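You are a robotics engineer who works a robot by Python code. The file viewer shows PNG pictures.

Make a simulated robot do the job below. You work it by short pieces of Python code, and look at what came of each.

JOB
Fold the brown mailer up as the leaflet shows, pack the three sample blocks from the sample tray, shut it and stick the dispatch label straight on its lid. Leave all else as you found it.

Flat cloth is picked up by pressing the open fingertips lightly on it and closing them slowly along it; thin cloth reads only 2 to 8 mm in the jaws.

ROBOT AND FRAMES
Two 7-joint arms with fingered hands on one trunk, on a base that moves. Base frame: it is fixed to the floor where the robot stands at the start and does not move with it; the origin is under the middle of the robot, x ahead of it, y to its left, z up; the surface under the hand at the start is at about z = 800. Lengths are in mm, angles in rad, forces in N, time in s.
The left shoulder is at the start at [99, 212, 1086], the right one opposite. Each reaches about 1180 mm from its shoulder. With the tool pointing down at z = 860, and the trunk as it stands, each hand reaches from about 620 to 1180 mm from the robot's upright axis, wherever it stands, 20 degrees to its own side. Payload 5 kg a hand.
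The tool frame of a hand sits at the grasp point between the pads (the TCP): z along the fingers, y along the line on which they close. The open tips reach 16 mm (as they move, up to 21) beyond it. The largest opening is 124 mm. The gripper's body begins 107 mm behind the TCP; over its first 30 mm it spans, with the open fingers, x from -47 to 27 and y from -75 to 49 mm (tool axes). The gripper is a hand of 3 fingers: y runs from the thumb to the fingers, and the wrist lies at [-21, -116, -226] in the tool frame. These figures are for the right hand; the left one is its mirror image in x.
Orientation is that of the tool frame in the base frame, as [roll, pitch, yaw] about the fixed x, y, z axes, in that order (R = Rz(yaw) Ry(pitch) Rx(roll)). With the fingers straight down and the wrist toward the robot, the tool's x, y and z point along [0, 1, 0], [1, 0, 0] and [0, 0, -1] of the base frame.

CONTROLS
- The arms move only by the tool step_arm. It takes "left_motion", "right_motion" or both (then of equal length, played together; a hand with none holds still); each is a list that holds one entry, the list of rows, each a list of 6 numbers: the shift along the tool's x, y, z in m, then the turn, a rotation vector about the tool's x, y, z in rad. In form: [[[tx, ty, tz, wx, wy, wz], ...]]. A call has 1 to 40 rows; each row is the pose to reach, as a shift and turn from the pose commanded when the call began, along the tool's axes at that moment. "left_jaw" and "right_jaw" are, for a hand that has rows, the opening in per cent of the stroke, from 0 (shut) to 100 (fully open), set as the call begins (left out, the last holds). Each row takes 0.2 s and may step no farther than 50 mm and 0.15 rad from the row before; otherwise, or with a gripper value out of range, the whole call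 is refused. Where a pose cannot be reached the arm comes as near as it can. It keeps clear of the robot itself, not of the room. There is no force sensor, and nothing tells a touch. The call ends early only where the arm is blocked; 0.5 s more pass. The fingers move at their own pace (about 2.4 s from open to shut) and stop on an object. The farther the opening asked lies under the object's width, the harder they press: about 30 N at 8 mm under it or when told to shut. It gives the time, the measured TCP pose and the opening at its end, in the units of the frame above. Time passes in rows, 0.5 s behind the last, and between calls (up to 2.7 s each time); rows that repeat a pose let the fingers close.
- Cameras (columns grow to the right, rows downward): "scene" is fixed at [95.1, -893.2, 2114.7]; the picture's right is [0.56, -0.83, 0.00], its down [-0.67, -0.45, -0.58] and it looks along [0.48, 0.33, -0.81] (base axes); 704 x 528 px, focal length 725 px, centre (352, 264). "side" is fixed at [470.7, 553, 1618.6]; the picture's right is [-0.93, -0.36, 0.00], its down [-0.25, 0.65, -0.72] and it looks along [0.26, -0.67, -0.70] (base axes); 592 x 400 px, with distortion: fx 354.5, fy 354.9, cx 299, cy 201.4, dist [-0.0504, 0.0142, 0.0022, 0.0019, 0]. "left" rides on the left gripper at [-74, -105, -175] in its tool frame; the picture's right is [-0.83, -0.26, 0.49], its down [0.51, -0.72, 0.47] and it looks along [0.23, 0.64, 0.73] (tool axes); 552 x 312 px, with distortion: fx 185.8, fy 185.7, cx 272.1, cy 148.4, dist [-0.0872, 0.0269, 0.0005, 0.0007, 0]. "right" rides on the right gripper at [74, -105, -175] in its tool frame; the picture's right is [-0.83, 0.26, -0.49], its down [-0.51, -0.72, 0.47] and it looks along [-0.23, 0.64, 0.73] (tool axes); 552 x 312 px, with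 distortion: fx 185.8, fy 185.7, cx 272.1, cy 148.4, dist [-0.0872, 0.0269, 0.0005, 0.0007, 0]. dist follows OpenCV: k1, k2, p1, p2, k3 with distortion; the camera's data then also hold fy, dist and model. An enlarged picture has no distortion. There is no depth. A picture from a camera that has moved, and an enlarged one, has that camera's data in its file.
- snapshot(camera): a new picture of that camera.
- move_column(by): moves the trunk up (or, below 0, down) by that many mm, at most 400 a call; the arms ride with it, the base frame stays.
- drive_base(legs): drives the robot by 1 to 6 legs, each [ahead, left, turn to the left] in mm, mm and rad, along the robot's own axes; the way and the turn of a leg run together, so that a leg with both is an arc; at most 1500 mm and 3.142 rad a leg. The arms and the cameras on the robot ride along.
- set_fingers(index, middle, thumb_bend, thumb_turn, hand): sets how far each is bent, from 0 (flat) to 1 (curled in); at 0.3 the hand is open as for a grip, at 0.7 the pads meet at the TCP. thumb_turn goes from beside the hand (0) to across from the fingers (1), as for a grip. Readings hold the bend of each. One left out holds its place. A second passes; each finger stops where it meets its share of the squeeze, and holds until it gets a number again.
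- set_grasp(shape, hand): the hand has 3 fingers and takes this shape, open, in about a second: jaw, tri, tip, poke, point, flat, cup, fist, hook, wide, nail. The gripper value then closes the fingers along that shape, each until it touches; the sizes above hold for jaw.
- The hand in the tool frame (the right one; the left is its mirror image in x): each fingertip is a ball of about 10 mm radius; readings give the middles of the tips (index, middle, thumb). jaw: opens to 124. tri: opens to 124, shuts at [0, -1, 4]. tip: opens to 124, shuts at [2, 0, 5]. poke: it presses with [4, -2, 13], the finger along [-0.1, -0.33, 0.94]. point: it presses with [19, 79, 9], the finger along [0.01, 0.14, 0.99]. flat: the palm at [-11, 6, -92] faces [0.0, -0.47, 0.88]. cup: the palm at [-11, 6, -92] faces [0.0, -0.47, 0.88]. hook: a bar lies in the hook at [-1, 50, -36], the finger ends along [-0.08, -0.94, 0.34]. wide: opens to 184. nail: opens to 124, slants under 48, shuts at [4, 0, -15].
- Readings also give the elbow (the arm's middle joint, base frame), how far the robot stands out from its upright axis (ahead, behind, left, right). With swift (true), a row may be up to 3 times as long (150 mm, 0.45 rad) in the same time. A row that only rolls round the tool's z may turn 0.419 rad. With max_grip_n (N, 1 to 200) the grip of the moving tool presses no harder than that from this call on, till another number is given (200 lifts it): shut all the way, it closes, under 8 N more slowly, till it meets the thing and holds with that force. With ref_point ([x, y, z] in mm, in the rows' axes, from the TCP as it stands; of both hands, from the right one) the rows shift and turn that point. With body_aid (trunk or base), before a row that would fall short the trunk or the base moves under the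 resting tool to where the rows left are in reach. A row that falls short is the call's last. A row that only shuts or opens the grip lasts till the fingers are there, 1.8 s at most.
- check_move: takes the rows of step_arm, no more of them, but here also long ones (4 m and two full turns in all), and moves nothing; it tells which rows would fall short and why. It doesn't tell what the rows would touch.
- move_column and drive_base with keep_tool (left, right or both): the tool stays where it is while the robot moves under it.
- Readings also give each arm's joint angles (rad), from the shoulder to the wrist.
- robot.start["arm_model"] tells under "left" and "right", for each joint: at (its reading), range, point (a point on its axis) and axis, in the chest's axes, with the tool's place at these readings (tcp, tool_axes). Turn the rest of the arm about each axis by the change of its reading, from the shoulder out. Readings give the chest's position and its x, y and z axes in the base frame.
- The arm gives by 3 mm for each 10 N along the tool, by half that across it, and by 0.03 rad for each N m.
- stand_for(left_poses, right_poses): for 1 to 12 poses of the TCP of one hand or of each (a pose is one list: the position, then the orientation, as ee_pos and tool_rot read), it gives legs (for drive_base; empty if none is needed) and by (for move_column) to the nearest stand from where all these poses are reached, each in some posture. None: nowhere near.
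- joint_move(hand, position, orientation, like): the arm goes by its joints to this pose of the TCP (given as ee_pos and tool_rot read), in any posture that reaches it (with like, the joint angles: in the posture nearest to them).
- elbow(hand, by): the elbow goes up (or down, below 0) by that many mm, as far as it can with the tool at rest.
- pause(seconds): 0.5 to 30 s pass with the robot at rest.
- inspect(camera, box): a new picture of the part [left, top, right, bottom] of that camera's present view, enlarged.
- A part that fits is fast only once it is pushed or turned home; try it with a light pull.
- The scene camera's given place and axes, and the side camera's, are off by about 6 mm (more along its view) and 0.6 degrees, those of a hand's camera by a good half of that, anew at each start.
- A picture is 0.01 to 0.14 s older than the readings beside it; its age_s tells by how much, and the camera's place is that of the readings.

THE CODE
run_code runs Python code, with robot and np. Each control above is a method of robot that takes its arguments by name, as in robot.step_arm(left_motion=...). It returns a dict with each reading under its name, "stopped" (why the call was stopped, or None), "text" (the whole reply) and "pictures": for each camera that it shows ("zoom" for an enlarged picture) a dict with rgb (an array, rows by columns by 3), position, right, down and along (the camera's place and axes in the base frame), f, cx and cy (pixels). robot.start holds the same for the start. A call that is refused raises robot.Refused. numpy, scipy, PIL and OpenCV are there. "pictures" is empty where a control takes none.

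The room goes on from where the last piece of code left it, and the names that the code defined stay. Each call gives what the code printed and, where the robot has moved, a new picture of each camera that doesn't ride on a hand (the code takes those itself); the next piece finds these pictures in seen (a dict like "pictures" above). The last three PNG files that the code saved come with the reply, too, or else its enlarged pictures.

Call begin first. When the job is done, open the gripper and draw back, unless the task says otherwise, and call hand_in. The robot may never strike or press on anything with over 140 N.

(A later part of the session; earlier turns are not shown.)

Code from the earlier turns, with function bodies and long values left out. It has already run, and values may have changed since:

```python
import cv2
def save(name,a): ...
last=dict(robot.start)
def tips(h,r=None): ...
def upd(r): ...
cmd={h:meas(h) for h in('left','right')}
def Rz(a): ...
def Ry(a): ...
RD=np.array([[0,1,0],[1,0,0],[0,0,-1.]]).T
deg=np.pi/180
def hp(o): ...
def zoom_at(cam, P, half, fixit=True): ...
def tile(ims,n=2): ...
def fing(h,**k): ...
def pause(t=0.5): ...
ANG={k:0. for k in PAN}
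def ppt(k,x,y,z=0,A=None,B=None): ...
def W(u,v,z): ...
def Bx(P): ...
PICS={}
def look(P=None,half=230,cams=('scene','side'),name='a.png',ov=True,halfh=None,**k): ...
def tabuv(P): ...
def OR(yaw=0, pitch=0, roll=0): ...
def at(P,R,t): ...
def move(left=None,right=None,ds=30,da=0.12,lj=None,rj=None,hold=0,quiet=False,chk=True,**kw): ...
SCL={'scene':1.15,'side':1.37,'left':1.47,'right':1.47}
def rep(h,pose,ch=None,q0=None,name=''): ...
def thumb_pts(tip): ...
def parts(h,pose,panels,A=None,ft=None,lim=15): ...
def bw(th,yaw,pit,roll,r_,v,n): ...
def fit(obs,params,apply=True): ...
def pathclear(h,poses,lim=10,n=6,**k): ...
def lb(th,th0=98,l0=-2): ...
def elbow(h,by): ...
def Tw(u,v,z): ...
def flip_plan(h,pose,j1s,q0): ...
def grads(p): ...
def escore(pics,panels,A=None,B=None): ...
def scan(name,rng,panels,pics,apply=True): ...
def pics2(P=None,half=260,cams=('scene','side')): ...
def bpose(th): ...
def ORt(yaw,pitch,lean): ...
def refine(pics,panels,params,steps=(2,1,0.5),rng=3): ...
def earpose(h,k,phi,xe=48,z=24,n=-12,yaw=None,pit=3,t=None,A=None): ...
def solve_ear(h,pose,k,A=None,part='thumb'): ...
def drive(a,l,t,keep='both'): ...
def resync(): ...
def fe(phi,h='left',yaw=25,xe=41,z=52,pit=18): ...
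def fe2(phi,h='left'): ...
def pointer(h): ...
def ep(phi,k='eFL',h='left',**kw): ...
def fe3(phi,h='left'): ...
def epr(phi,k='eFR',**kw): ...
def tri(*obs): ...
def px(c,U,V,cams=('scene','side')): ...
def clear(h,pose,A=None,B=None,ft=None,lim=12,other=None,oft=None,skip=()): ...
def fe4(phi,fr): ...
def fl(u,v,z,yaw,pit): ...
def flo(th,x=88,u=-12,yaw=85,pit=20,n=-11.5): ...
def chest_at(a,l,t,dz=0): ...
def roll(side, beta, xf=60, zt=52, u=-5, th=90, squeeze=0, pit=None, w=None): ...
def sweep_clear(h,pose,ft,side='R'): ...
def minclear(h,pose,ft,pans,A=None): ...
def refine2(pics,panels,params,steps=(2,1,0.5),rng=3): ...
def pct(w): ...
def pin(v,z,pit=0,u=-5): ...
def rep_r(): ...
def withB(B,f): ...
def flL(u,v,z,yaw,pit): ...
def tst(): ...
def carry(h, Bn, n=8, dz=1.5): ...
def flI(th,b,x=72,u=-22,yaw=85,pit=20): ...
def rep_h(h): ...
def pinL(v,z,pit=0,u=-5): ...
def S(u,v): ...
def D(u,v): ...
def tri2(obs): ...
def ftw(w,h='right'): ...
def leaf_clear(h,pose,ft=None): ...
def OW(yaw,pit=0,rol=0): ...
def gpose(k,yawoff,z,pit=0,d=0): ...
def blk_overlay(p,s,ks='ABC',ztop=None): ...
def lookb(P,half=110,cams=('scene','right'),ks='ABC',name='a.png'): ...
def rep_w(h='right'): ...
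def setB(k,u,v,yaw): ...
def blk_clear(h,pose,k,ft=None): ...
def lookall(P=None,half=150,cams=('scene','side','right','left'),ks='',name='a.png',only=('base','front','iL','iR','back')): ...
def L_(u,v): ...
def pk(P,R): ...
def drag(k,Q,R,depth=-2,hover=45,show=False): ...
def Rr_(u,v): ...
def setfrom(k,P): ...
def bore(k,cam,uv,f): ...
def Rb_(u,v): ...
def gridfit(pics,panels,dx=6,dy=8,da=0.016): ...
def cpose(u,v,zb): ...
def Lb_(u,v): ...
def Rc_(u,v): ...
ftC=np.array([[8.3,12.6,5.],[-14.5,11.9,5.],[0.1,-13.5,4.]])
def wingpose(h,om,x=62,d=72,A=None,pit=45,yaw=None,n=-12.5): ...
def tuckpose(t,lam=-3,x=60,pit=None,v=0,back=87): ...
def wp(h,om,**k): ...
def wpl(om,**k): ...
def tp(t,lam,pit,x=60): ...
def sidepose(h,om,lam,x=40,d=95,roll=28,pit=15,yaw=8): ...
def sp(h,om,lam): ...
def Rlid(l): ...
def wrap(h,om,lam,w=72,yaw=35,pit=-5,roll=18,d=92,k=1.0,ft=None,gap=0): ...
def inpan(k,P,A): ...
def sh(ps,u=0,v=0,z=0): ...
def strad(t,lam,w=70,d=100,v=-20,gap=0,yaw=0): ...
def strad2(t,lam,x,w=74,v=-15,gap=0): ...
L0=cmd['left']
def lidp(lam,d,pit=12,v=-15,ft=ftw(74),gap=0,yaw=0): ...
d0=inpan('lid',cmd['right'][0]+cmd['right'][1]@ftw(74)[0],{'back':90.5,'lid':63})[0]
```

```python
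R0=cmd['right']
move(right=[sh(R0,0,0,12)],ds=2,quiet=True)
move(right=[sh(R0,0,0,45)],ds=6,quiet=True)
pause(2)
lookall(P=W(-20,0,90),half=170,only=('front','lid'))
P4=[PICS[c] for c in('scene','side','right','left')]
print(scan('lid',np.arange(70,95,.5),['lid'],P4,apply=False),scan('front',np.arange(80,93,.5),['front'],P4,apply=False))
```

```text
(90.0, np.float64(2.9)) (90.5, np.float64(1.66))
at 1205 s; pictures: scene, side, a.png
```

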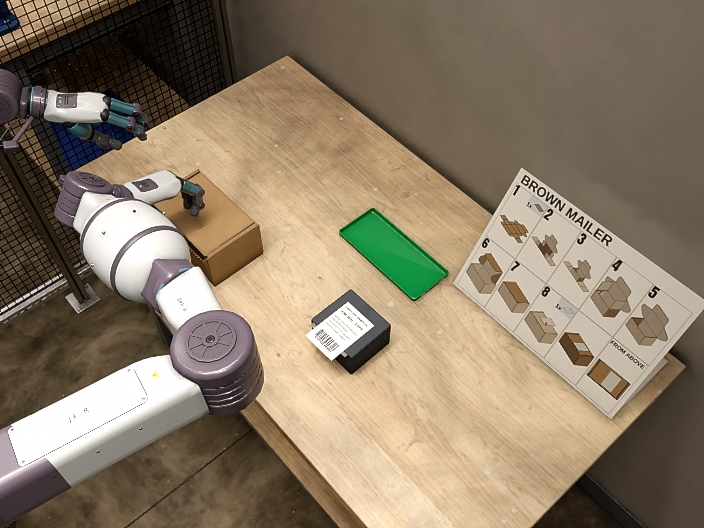

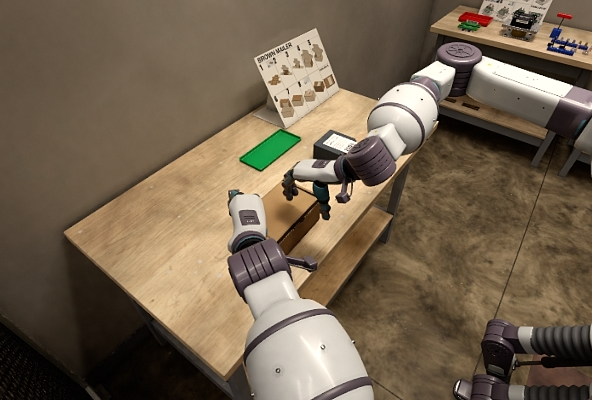

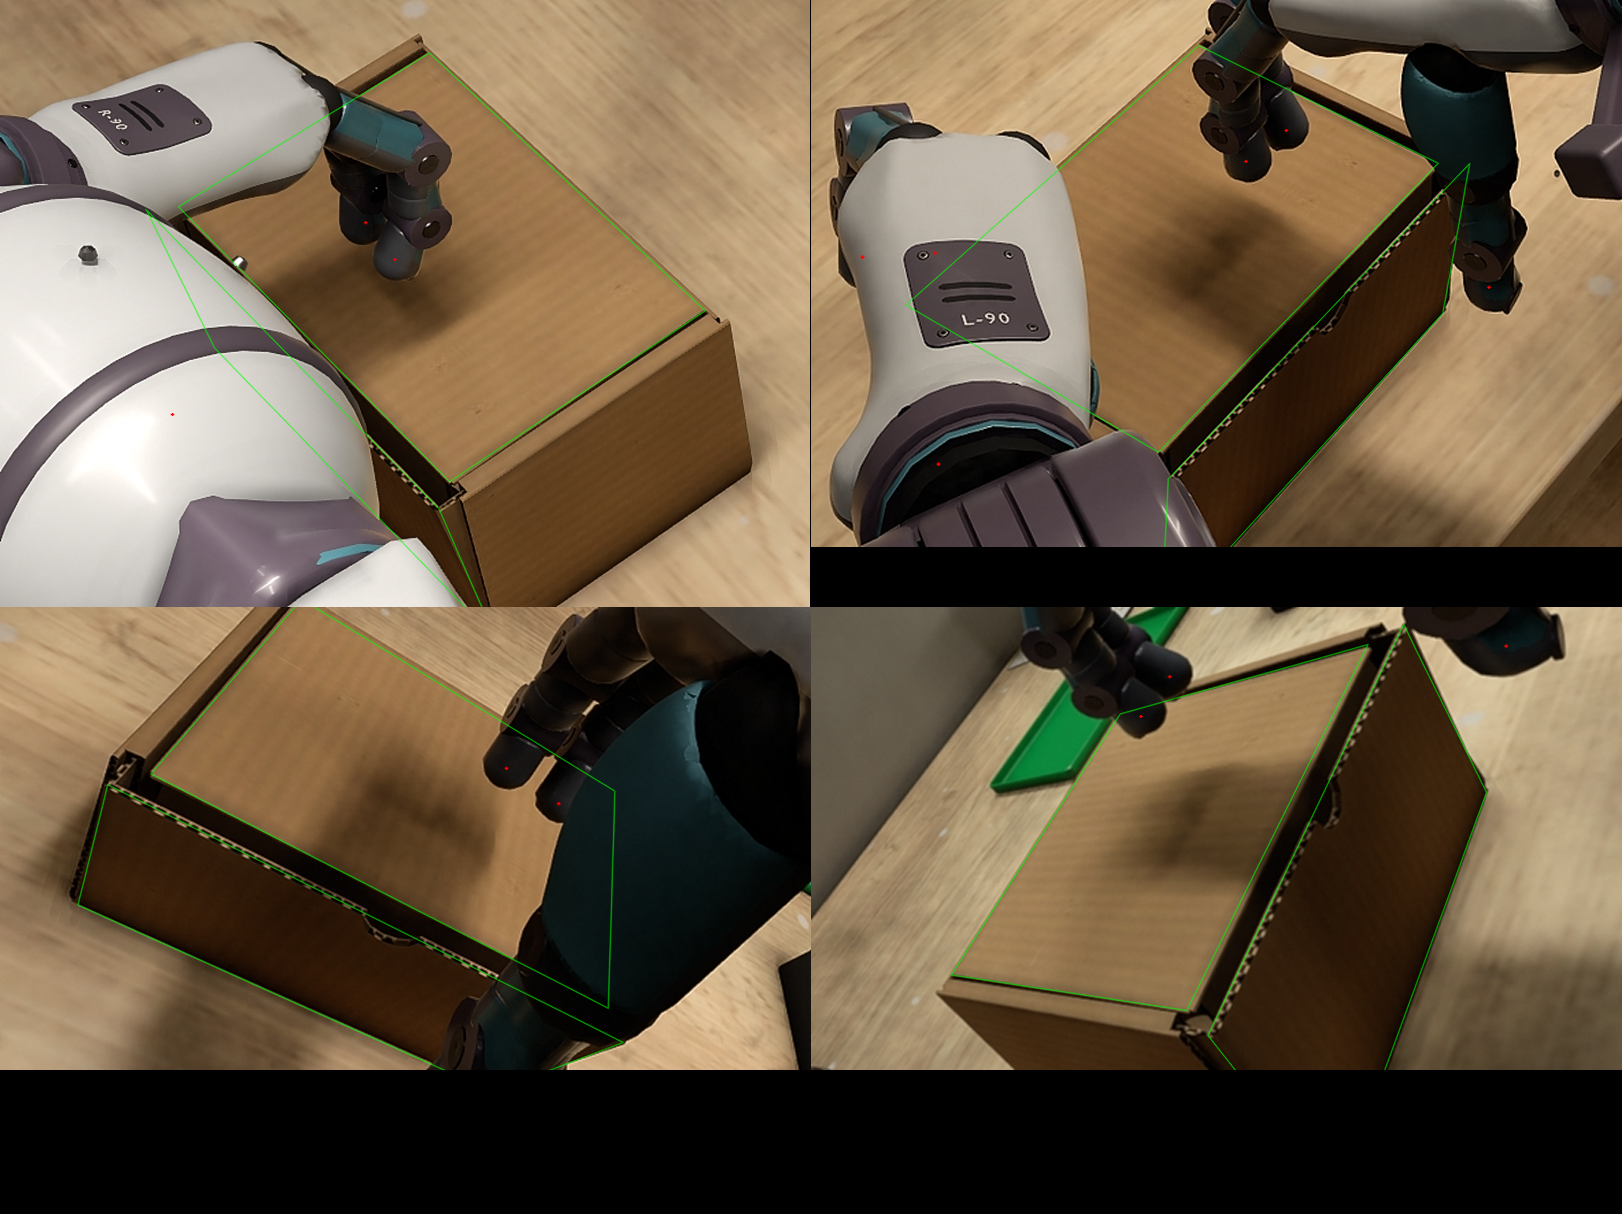

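```python
ANG.update(lid=89.5,back=90.5)
move(right=[(W(-30,-25,185),OR(0,8,0)),(W(-6,-30,175),OR(0,0,0))],ds=20,quiet=True)
upd(robot.set_grasp(shape='wide',hand='right')); pause(2.5)
print(last['right_fingertips'],last['right_grip_width'],last['right_bend'])
move(right=cmd['right'],rj=92,hold=4,max_grip_n=10)
print(last['right_fingertips'],last['right_grip_width'],last['right_bend'])
look(P=W(0,-30,150),half=190,only=('front','lid'))
```

```text
[[8.6, 101.5, -19.0], [-15.4, 101.7, -18.5], [0.0, -103.5, -21.0]] 183.0 [0.15, 0.16, 0.0, 1.0]
right TCP(box) [ -6.1 -29.6 175.9] err [-0.   0.4  0.9] [ 0.  0. -0.] w 169.1 elbow [404.9, -476.2, 1209.9]
[[7.8, 93.2, -12.3], [-14.8, 94.9, -10.6], [0.0, -95.7, -12.2]] 169.1 [0.2, 0.2, 0.0, 1.0]
at 1212 s; pictures: scene, side, a.png
```

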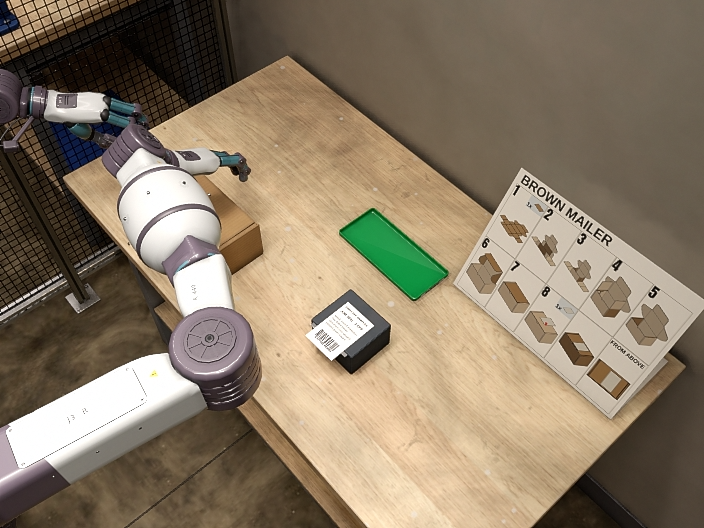

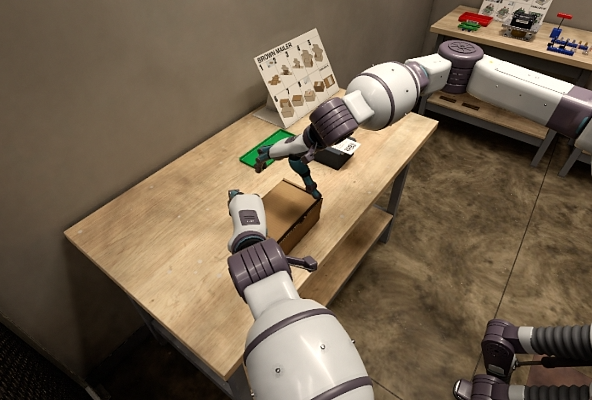

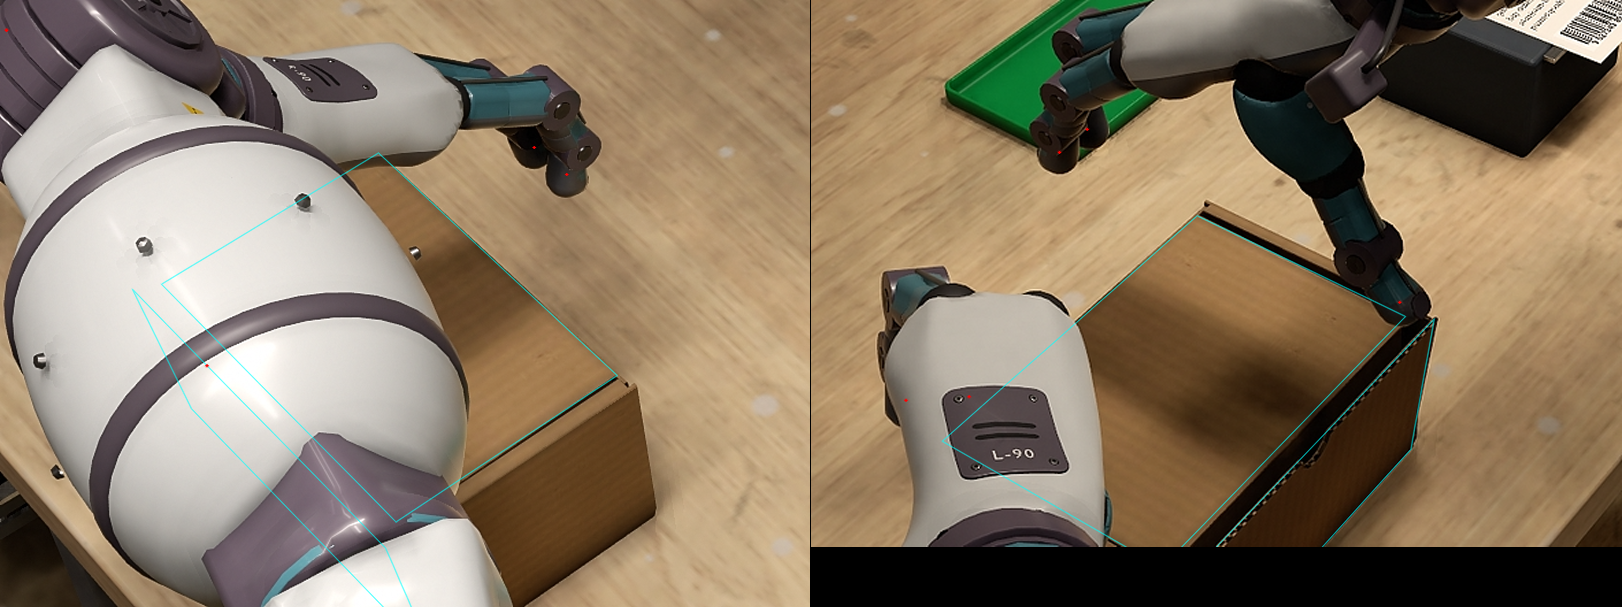

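```python
move(right=[(W(-3.5,-30,115),OR(0,0,0)),(W(-3.5,-30,90),OR(0,0,0))],ds=12,quiet=True)
print(Bx(tips('right')).round(1))
for j in (82,77,72):
    move(right=cmd['right'],rj=j,hold=3,max_grip_n=10,quiet=True); print(j,last['right_grip_width'],Bx(tips('right')).round(1).tolist())
lookall(P=W(-20,0,90),half=170,only=('front','lid'))
```

```text
[[ 89.9 -21.5 102.5]
 [ 91.3 -44.7 101.8]
 [-99.4 -30.4 103.8]]
82 149.8 [[80.9, -21.0, 94.7], [80.7, -45.8, 93.6], [-89.9, -31.0, 97.7]]
77 141.2 [[74.3, -22.5, 93.0], [74.6, -45.7, 92.7], [-83.2, -30.2, 94.4]]
72 138.6 [[75.7, -19.2, 92.0], [74.5, -42.5, 90.7], [-77.9, -28.9, 90.5]]
at 1219 s; pictures: scene, side, a.png
```

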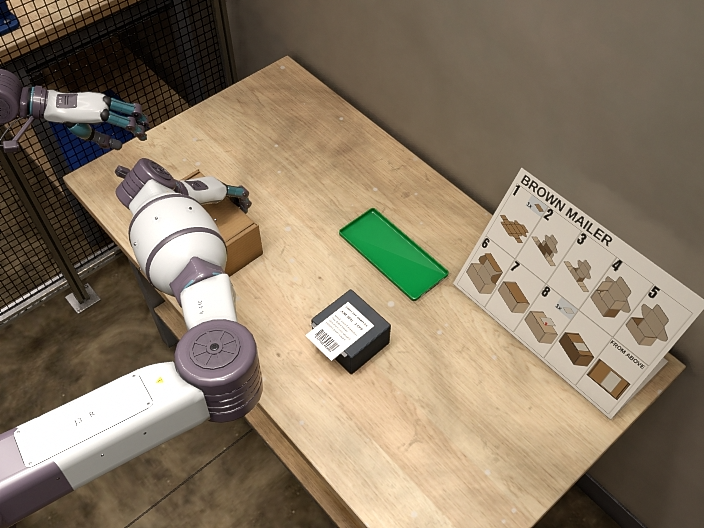

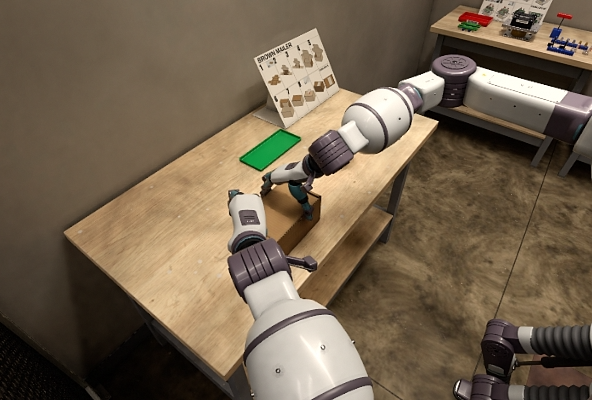

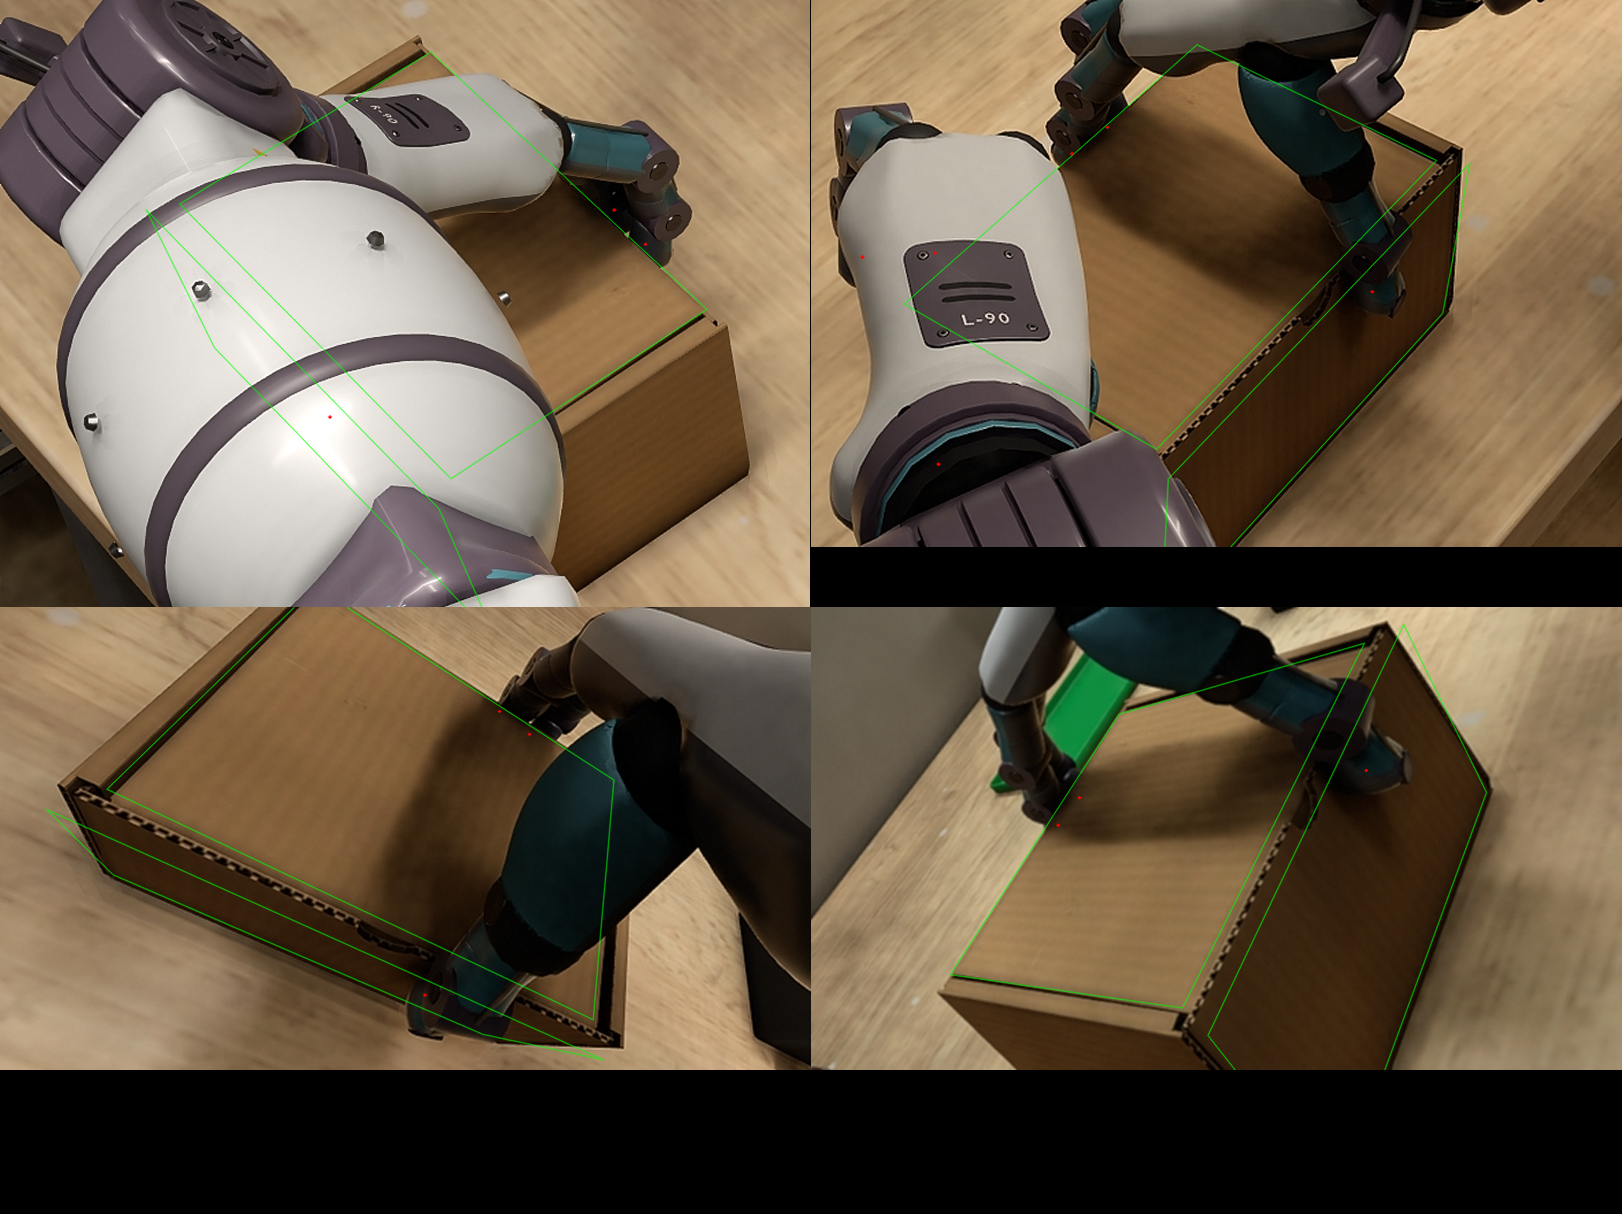

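```python
pause(1.5)
move(right=cmd['right'],rj=92,hold=5,quiet=True)
move(right=[(W(-3.5,-30,150),OR(0,0,0)),(W(-30,-60,240),OR(0,5,0))],ds=15,quiet=True)
upd(robot.set_grasp(shape='jaw',hand='right')); pause(2.5)
move(right=[(W(-120,-180,250),OR(0,30,0))],left=[(W(-40,230,260),OR(-15,20,0))],ds=30,max_grip_n=200)
ANG.update(front=90,tuck=90)
lookall(P=W(0,0,90),half=170,only=('front','lid'))
```

```text
left TCP(box) [-40.9 230.1 259.4] err [-0.8  0.3 -0.6] [-0. -0.  0.] w 52.1 elbow [310.5, 553.7, 1156.0]
right TCP(box) [-120.4 -180.3  250.6] err [-0.5 -0.2  0.6] [-0.  0.  0.] w 124.0 elbow [292.2, -619.7, 1239.5]
at 1231 s; pictures: scene, side, a.png
```

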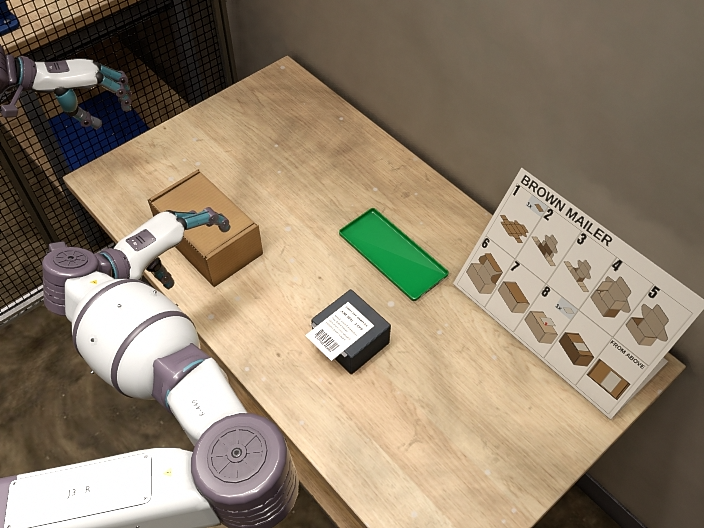

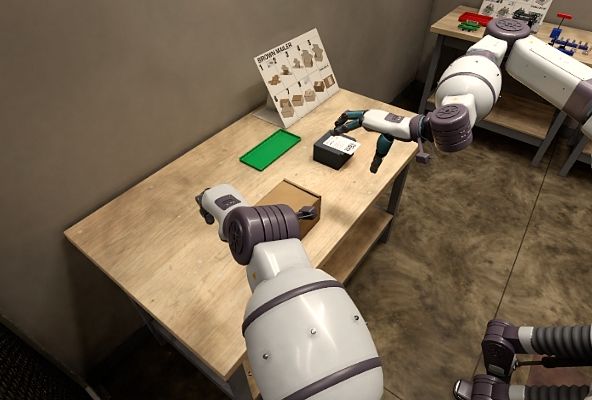

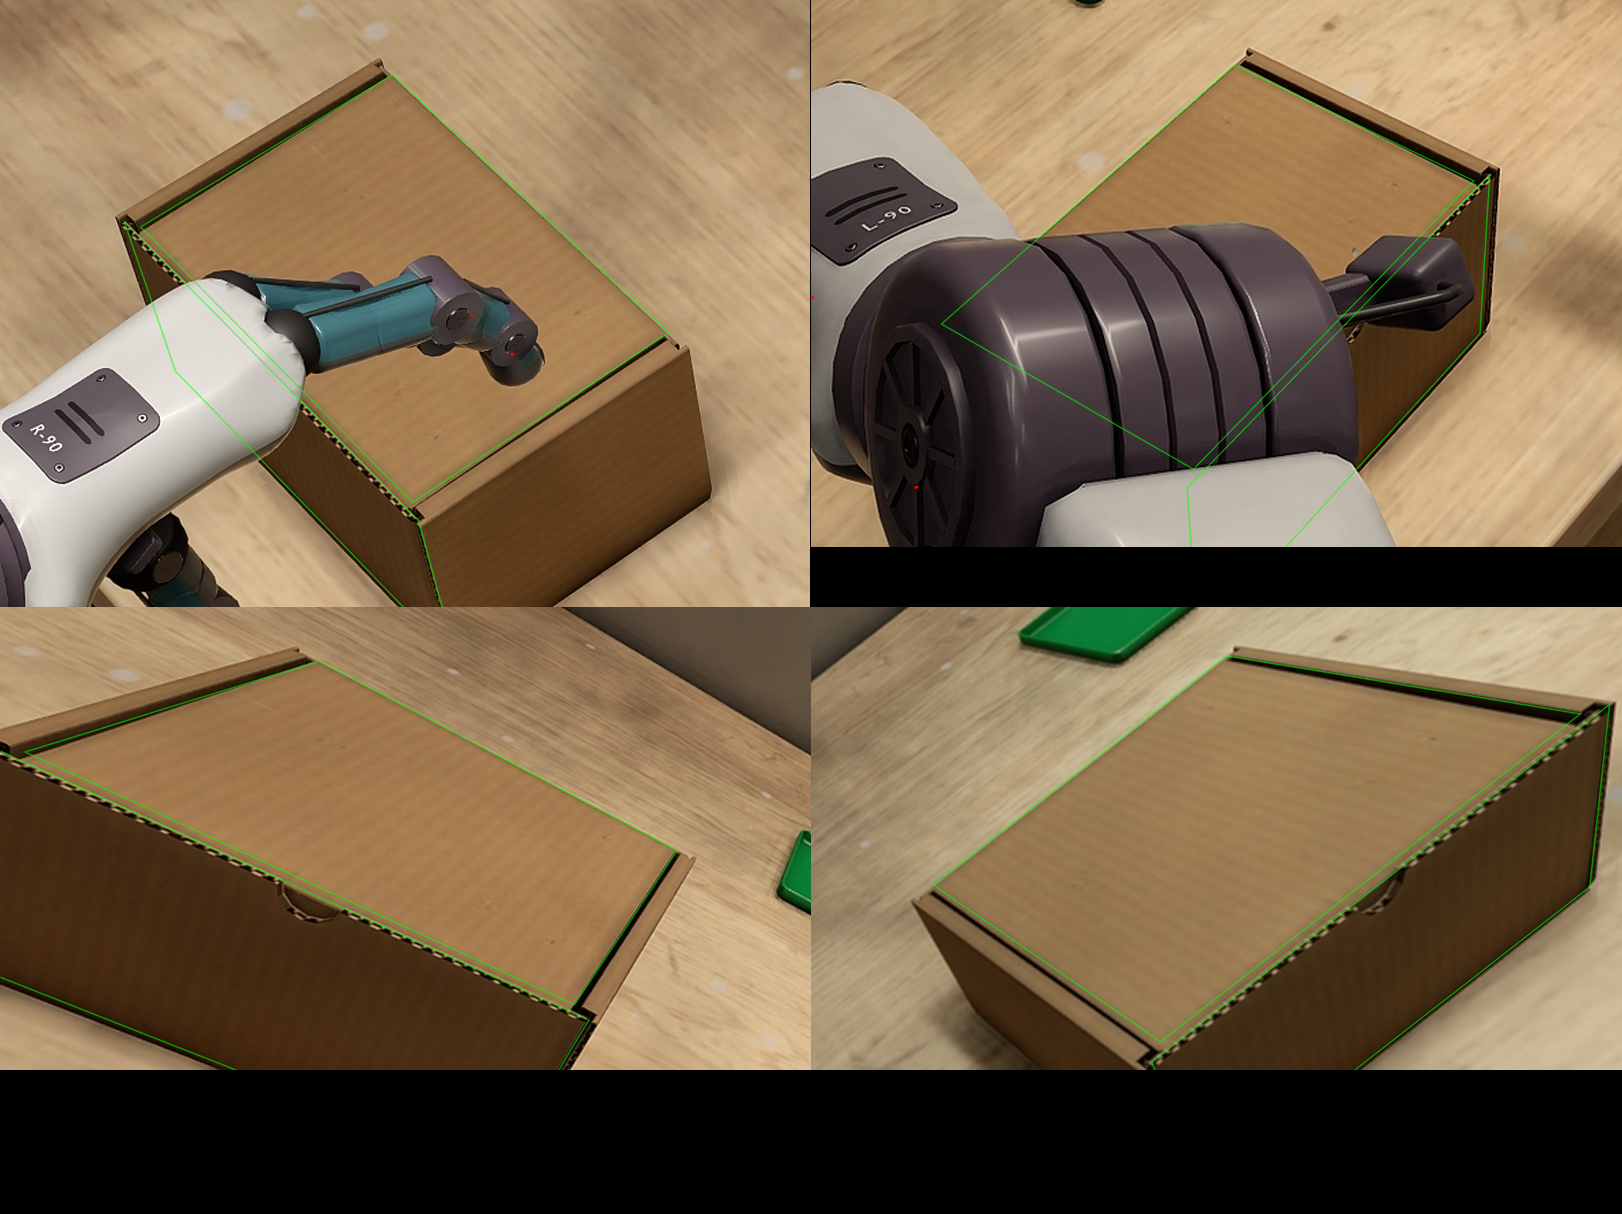

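```python
refine2([PICS[c] for c in('scene','side','right','left')],['base','front','lid','oL','oR'],['x','y','a'],steps=(1,.5))
z1=robot.inspect(camera='scene',box=[290,275,405,385])['pictures']['zoom']
z2=robot.inspect(camera='scene',box=[520,300,660,410])['pictures']['zoom']
z3=robot.inspect(camera='side',box=[300,120,375,175])['pictures']['zoom']
z4=robot.snapshot(camera='right')['pictures']['right']
save('a.png',tile([cv2.resize(z['rgb'],None,fx=s,fy=s,interpolation=cv2.INTER_CUBIC) for z,s in((z1,1.15),(z2,1.15),(z3,1.37),(z4,1.47))]))
print([z['rgb'].shape for z in(z1,z2,z3,z4)])
```

```text
{'x': 768.989, 'y': -78.016, 'a': -0.25}
[(528, 704, 3), (528, 704, 3), (399, 592, 3), (312, 552, 3)]
at 1231 s; pictures: a.png
```

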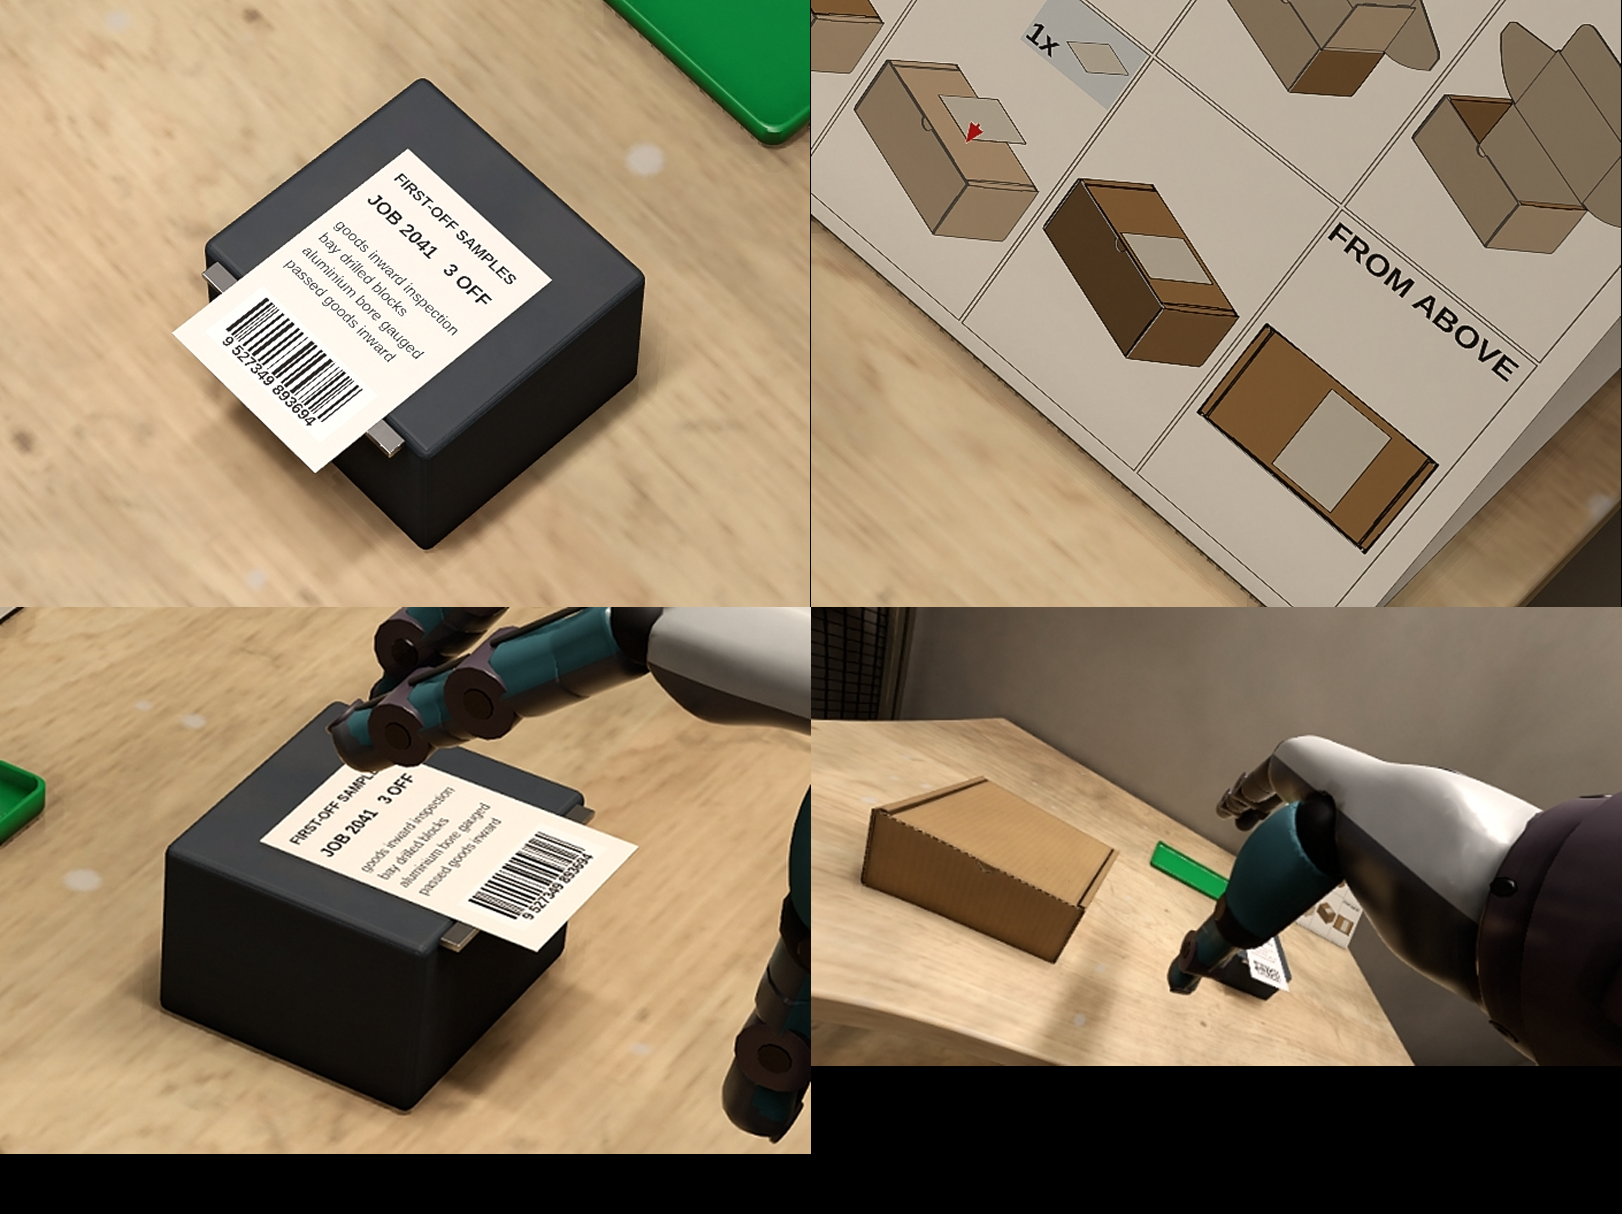

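```python
z2=robot.inspect(camera='scene',box=[578,350,640,408])['pictures']['zoom']
save('b.png',cv2.resize(z2['rgb'],None,fx=1.6,fy=1.6,interpolation=cv2.INTER_CUBIC))
Rr_=cmd['right']
move(right=[(W(-130,-330,190),OR(-5,45,0))],ds=30)
PL=np.array([705,-490,873.])
ims=[]
for c in('scene','side','right','left'):
    PICS[c]=zoom_at(c,PL,110); ims.append(cv2.resize(PICS[c]['rgb'],None,fx=SCL[c],fy=SCL[c],interpolation=cv2.INTER_CUBIC))
save('a.png',tile(ims))
```

```text
right TCP(box) [-130.2 -328.6  191.2] err [0.1 1.4 1.2] [-0. -0.  0.] w 124.0 elbow [167.3, -701.9, 1181.0]
at 1233 s; pictures: scene, side, b.png, a.png
```

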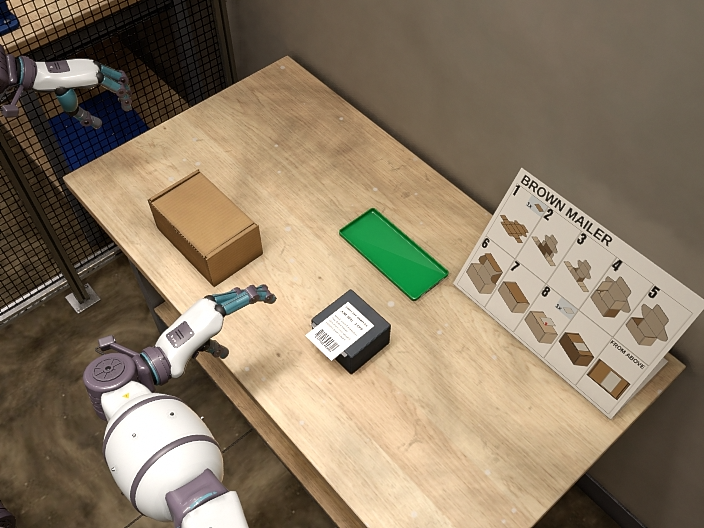

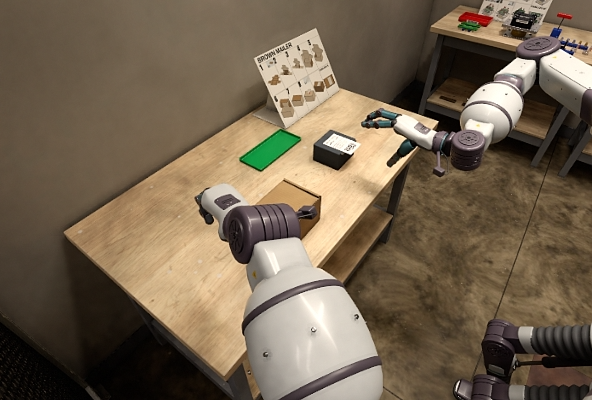

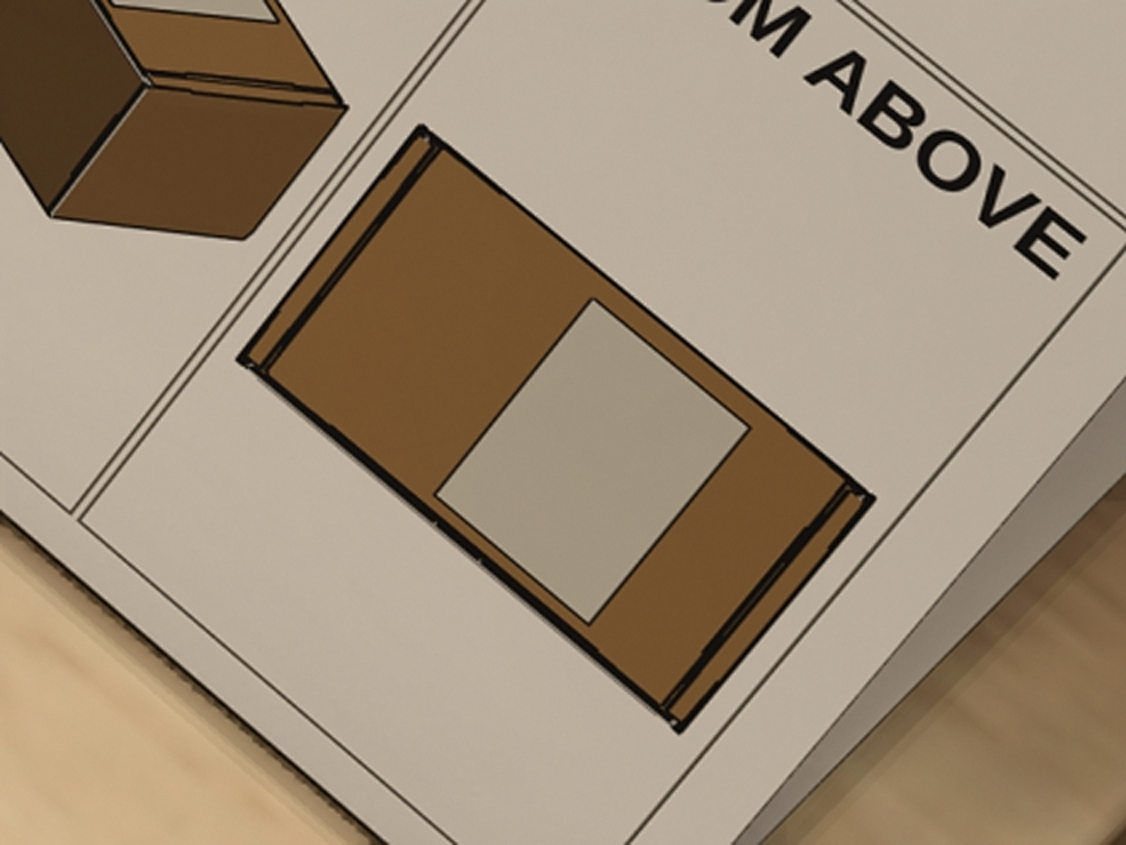

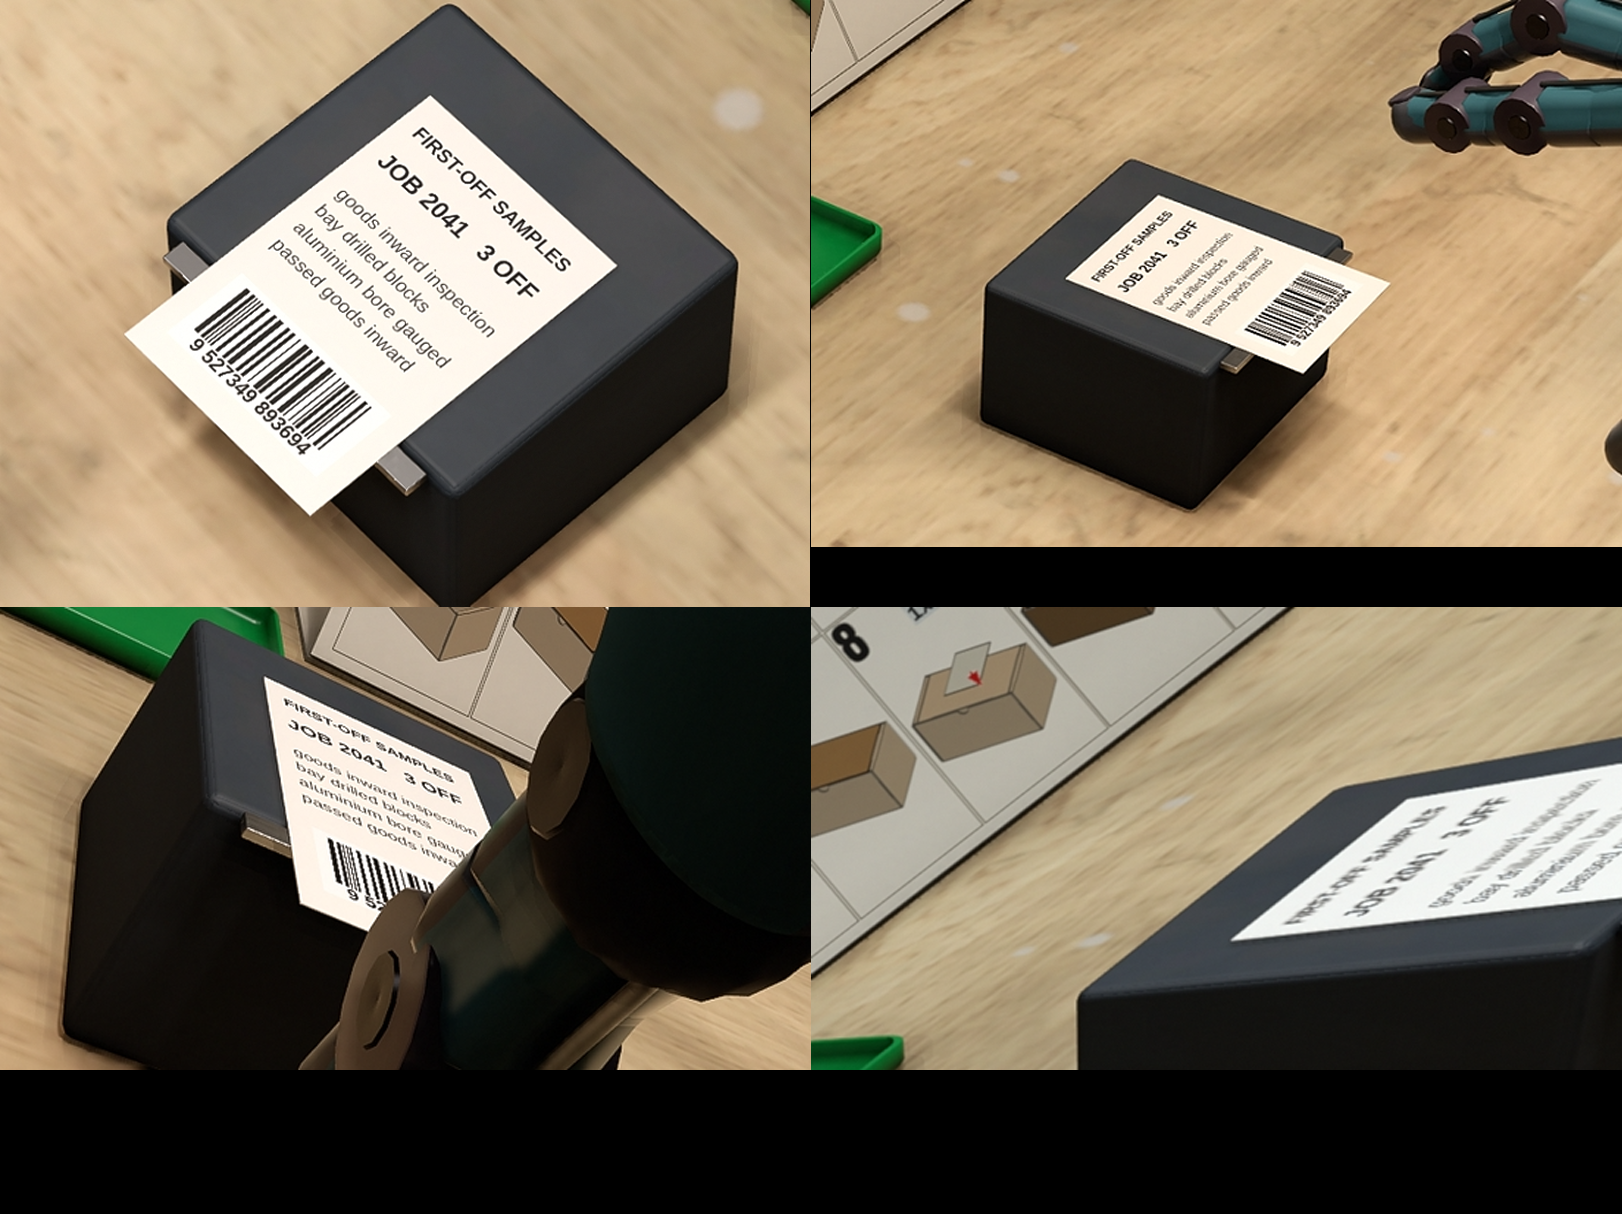

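```python
sc,sd,rc,lc=[PICS[c] for c in('scene','side','right','left')]
def tp_(c,U,V):
    s=SCL[c]; ox,oy={'scene':(0,0),'side':(811,0),'right':(0,607),'left':(811,607)}[c]
    return (PICS[c],((U-ox+.5)/s-.5,(V-oy+.5)/s-.5))
LC={}
for n,o in dict(FL=[('scene',430.5,95.5),('side',1065,277),('right',263.5,678),('left',1231,940)],FR=[('scene',617,265.5),('side',1156,195),('left',1407,798)],NL=[('scene',124,334),('side',1307,373),('right',300,904)],NR=[('scene',310,516),('side',1390,283)]).items():
    P,e=tri2([tp_(*x) for x in o]); P2_,e2=tri2([tp_(*x) for x in o[:2]]); LC[n]=P; print(n,P.round(1),round(e,1),P2_.round(1),round(e2,1))
for n,o in dict(barL=[('scene',164,259),('side',1234,369)],barR=[('scene',409,490),('side',1352,254)],pNL=[('scene',170,216),('side',1198,368)],pNR=[('scene',453,493),('side',1343,243)],pFL=[('scene',449,6),('side',987,287)],pFR=[('scene',737,260),('side',1131,160)]).items():
    P,e=tri2([tp_(*x) for x in o]); LC[n]=P; print(n,P.round(1),round(e,1))
for a,b in(('NL','FL'),('NR','FR'),('NR','NL'),('FR','FL')):
    d=LC[b]-LC[a]; print(a,b,np.linalg.norm(d).round(1),np.arctan2(d[1],d[0]).round(4))
Hh=cv2.getPerspectiveTransform(np.float32([[421,126],[874,497],[680,732],[238,359]]),np.float32([[68.5,109.5],[68.5,-109.5],[-68.5,-109.5],[-68.5,109.5]]))
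print(cv2.perspectiveTransform(np.float32([[[593,298],[750,428],[589,625],[436,495]]]),Hh).round(1))
```

```text
FL [ 763.8 -459.1  875.2] 3.0 [ 763.5 -459.5  876.1] 0.4
FR [ 745.5 -532.9  875.1] 1.3 [ 745.6 -533.   875.5] 0.6
NL [ 652.5 -431.7  876. ] 2.9 [ 652.1 -432.1  876.5] 1.9
NR [ 634.4 -505.8  875.8] 0.1 [ 634.4 -505.8  875.8] 0.1
barL [ 679.5 -426.5  873.7] 0.7
barR [ 655.9 -523.2  874.3] 1.1
pNL [ 692.  -420.1  874.4] 2.6
pNR [ 662.4 -533.   872.3] 1.6
pFL [ 793.8 -445.9  872.4] 0.1
pFR [ 766.1 -559.3  873.4] 0.9
NL FL 114.7 -0.2415
NR FR 114.3 -0.2396
NR NL 76.3 1.3318
FR FL 76.1 1.3272
[[[ 57.6  17.5]
  [ 57.2 -58.4]
  [-57.9 -58.3]
  [-57.5  17.3]]]
at 1233 s; pictures: none, as the robot has not moved
```

```python
LA=-0.2405; LN=(LC['NL']+LC['NR'])/2; LN[2]=875.7; ld=np.array([np.cos(LA),np.sin(LA),0]); ll=np.array([-np.sin(LA),np.cos(LA),0])
print(tabuv(LN[None]),(LC['barL']-LN)@ld,(LC['barR']-LN)@ld,(LC['pNL']-LN)@ld)
def lpick(pit,ins=10,back=0,flip=False):
    R=Rz(LA)@Ry(-pit*deg)@RD
    if flip: R=R@Rz(np.pi)
    return at(LN+ld*(ins-back),R,[-2,0,4.5])
for pit in(90,85,80,75):
    for fl in(False,True):
        p=lpick(pit,flip=fl); print(pit,fl,clear('right',p,ft=ftw(45),lim=25)); rep('right',p)
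def lplace(pit,flip=False):
    R=OR(0,pit,0)
    if flip: R=R@Rz(np.pi)
    t=(90-pit)*deg; return at(W(58.5-105*np.cos(t),-20.5,104.5+105*np.sin(t)),R,[-2,0,4.5])
for pit in(72,68,64,60):
    for fl in(False,True):
        p=lplace(pit,fl); print(pit,fl,clear('right',p,ft=ftC,lim=25),'|',clear('right',p,ft=ftw(34),lim=25)); rep('right',p)
```

```text
[[ -11.08 -479.29]] 24.967254663754982 25.03970455795136 35.53209309330339
90 False TABLE:flange:-17 PRINTER:thumb3:-12
         r e0 [ 1.42  0.96 -1.68  1.73 -1.37 -1.54  2.33] elb [-459. -728.  210.] wr [-245. -431.  -40.]
90 True TABLE:middle1:21 PRINTER:index2:-11
         r e0 [ 0.8  -0.38  0.41  2.1  -0.08 -1.33  2.65] elb [-582. -199.  -22.] wr [-245. -392.  192.]
85 False TABLE:flange:-4 PRINTER:thumb3:-11
         r e0 [ 1.49  0.99 -1.74  1.79 -1.28 -1.5   2.31] elb [-457. -736.  230.] wr [-254. -431.  -20.]
85 True  PRINTER:middle2:-11
         r e0 [ 0.85 -0.38  0.42  2.09 -0.14 -1.44  2.66] elb [-562. -197.  -14.] wr [-234. -392.  211.]
80 False TABLE:flange:10 PRINTER:thumb3:-11
         r e0 [ 1.5   1.02 -1.74  1.85 -1.2  -1.43  2.27] elb [-463. -745.  240.] wr [-262. -431.    2.]
80 True  PRINTER:index3:-11
         r e0 [ 0.9  -0.38  0.42  2.08 -0.21 -1.55  2.66] elb [-542. -196.   -5.] wr [-222. -392.  230.]
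75 False TABLE:flange:25 PRINTER:thumb3:-11
         r e0 [ 1.41  1.05 -1.59  1.9  -1.15 -1.31  2.2 ] elb [-485. -756.  231.] wr [-267. -431.   23.]
75 True  PRINTER:index3:-11
         r e0 [ 0.95 -0.38  0.43  2.05 -0.27 -1.65  2.65] elb [-521. -194.    5.] wr [-207. -392.  247.]
72 False front:thumb2:-1 lid:thumb2:-1 tuck:thumb2:-1 | front:thumb2:-4 lid:thumb3:-3 tuck:thumb3:-3
         r e0 [ 1.49  0.36 -1.55  1.82 -0.93 -1.57  1.62] elb [-335. -479.  139.] wr [-296.  -40.   98.]
72 True front:middle2:8 lid:middle2:7 tuck:middle2:7 | front:middle2:1 lid:middle2:0 tuck:middle2:0
         r e156 [ 0.9  -0.38 -0.26  1.95 -0.39 -1.76  2.98] elb [-542. -174.    5.] wr [-229.  -96.  308.]
68 False front:thumb2:8 lid:thumb2:7 tuck:thumb2:7 | front:thumb2:4 lid:thumb2:5 tuck:thumb2:5
         r e0 [ 1.49  0.36 -1.51  1.85 -0.85 -1.56  1.58] elb [-333. -481.  143.] wr [-295.  -40.  123.]
68 True front:middle2:17 lid:middle2:15 tuck:middle2:16 | front:middle2:10 lid:middle2:9 tuck:middle2:9
         r e160 [ 0.96 -0.38 -0.25  1.92 -0.39 -1.86  2.98] elb [-519. -172.   17.] wr [-214.  -93.  328.]
64 False front:thumb2:16 lid:thumb2:15 tuck:thumb2:15 | front:thumb2:13 lid:thumb2:13 tuck:thumb2:13
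         r e0 [ 1.53  0.37 -1.5   1.88 -0.74 -1.57  1.55] elb [-324. -482.  156.] wr [-293.  -40.  147.]
64 True lid:middle2:24 tuck:middle2:24 | front:middle2:19 lid:middle2:17 tuck:middle2:17
         r e164 [ 1.02 -0.38 -0.24  1.89 -0.39 -1.95  2.98] elb [-497. -171.   30.] wr [-198.  -90.  347.]
60 False lid:thumb2:24 tuck:thumb2:24 | front:thumb2:22 lid:thumb2:21 tuck:thumb2:21
         r e0 [ 1.55  0.37 -1.48  1.9  -0.64 -1.57  1.52] elb [-318. -482.  167.] wr [-289.  -40.  172.]
60 True  | 
         r e167 [ 1.06 -0.38 -0.22  1.85 -0.38 -1.99  2.98] elb [-483. -170.   40.] wr [-183.  -89.  356.]
at 1233 s; pictures: none, as the robot has not moved
```

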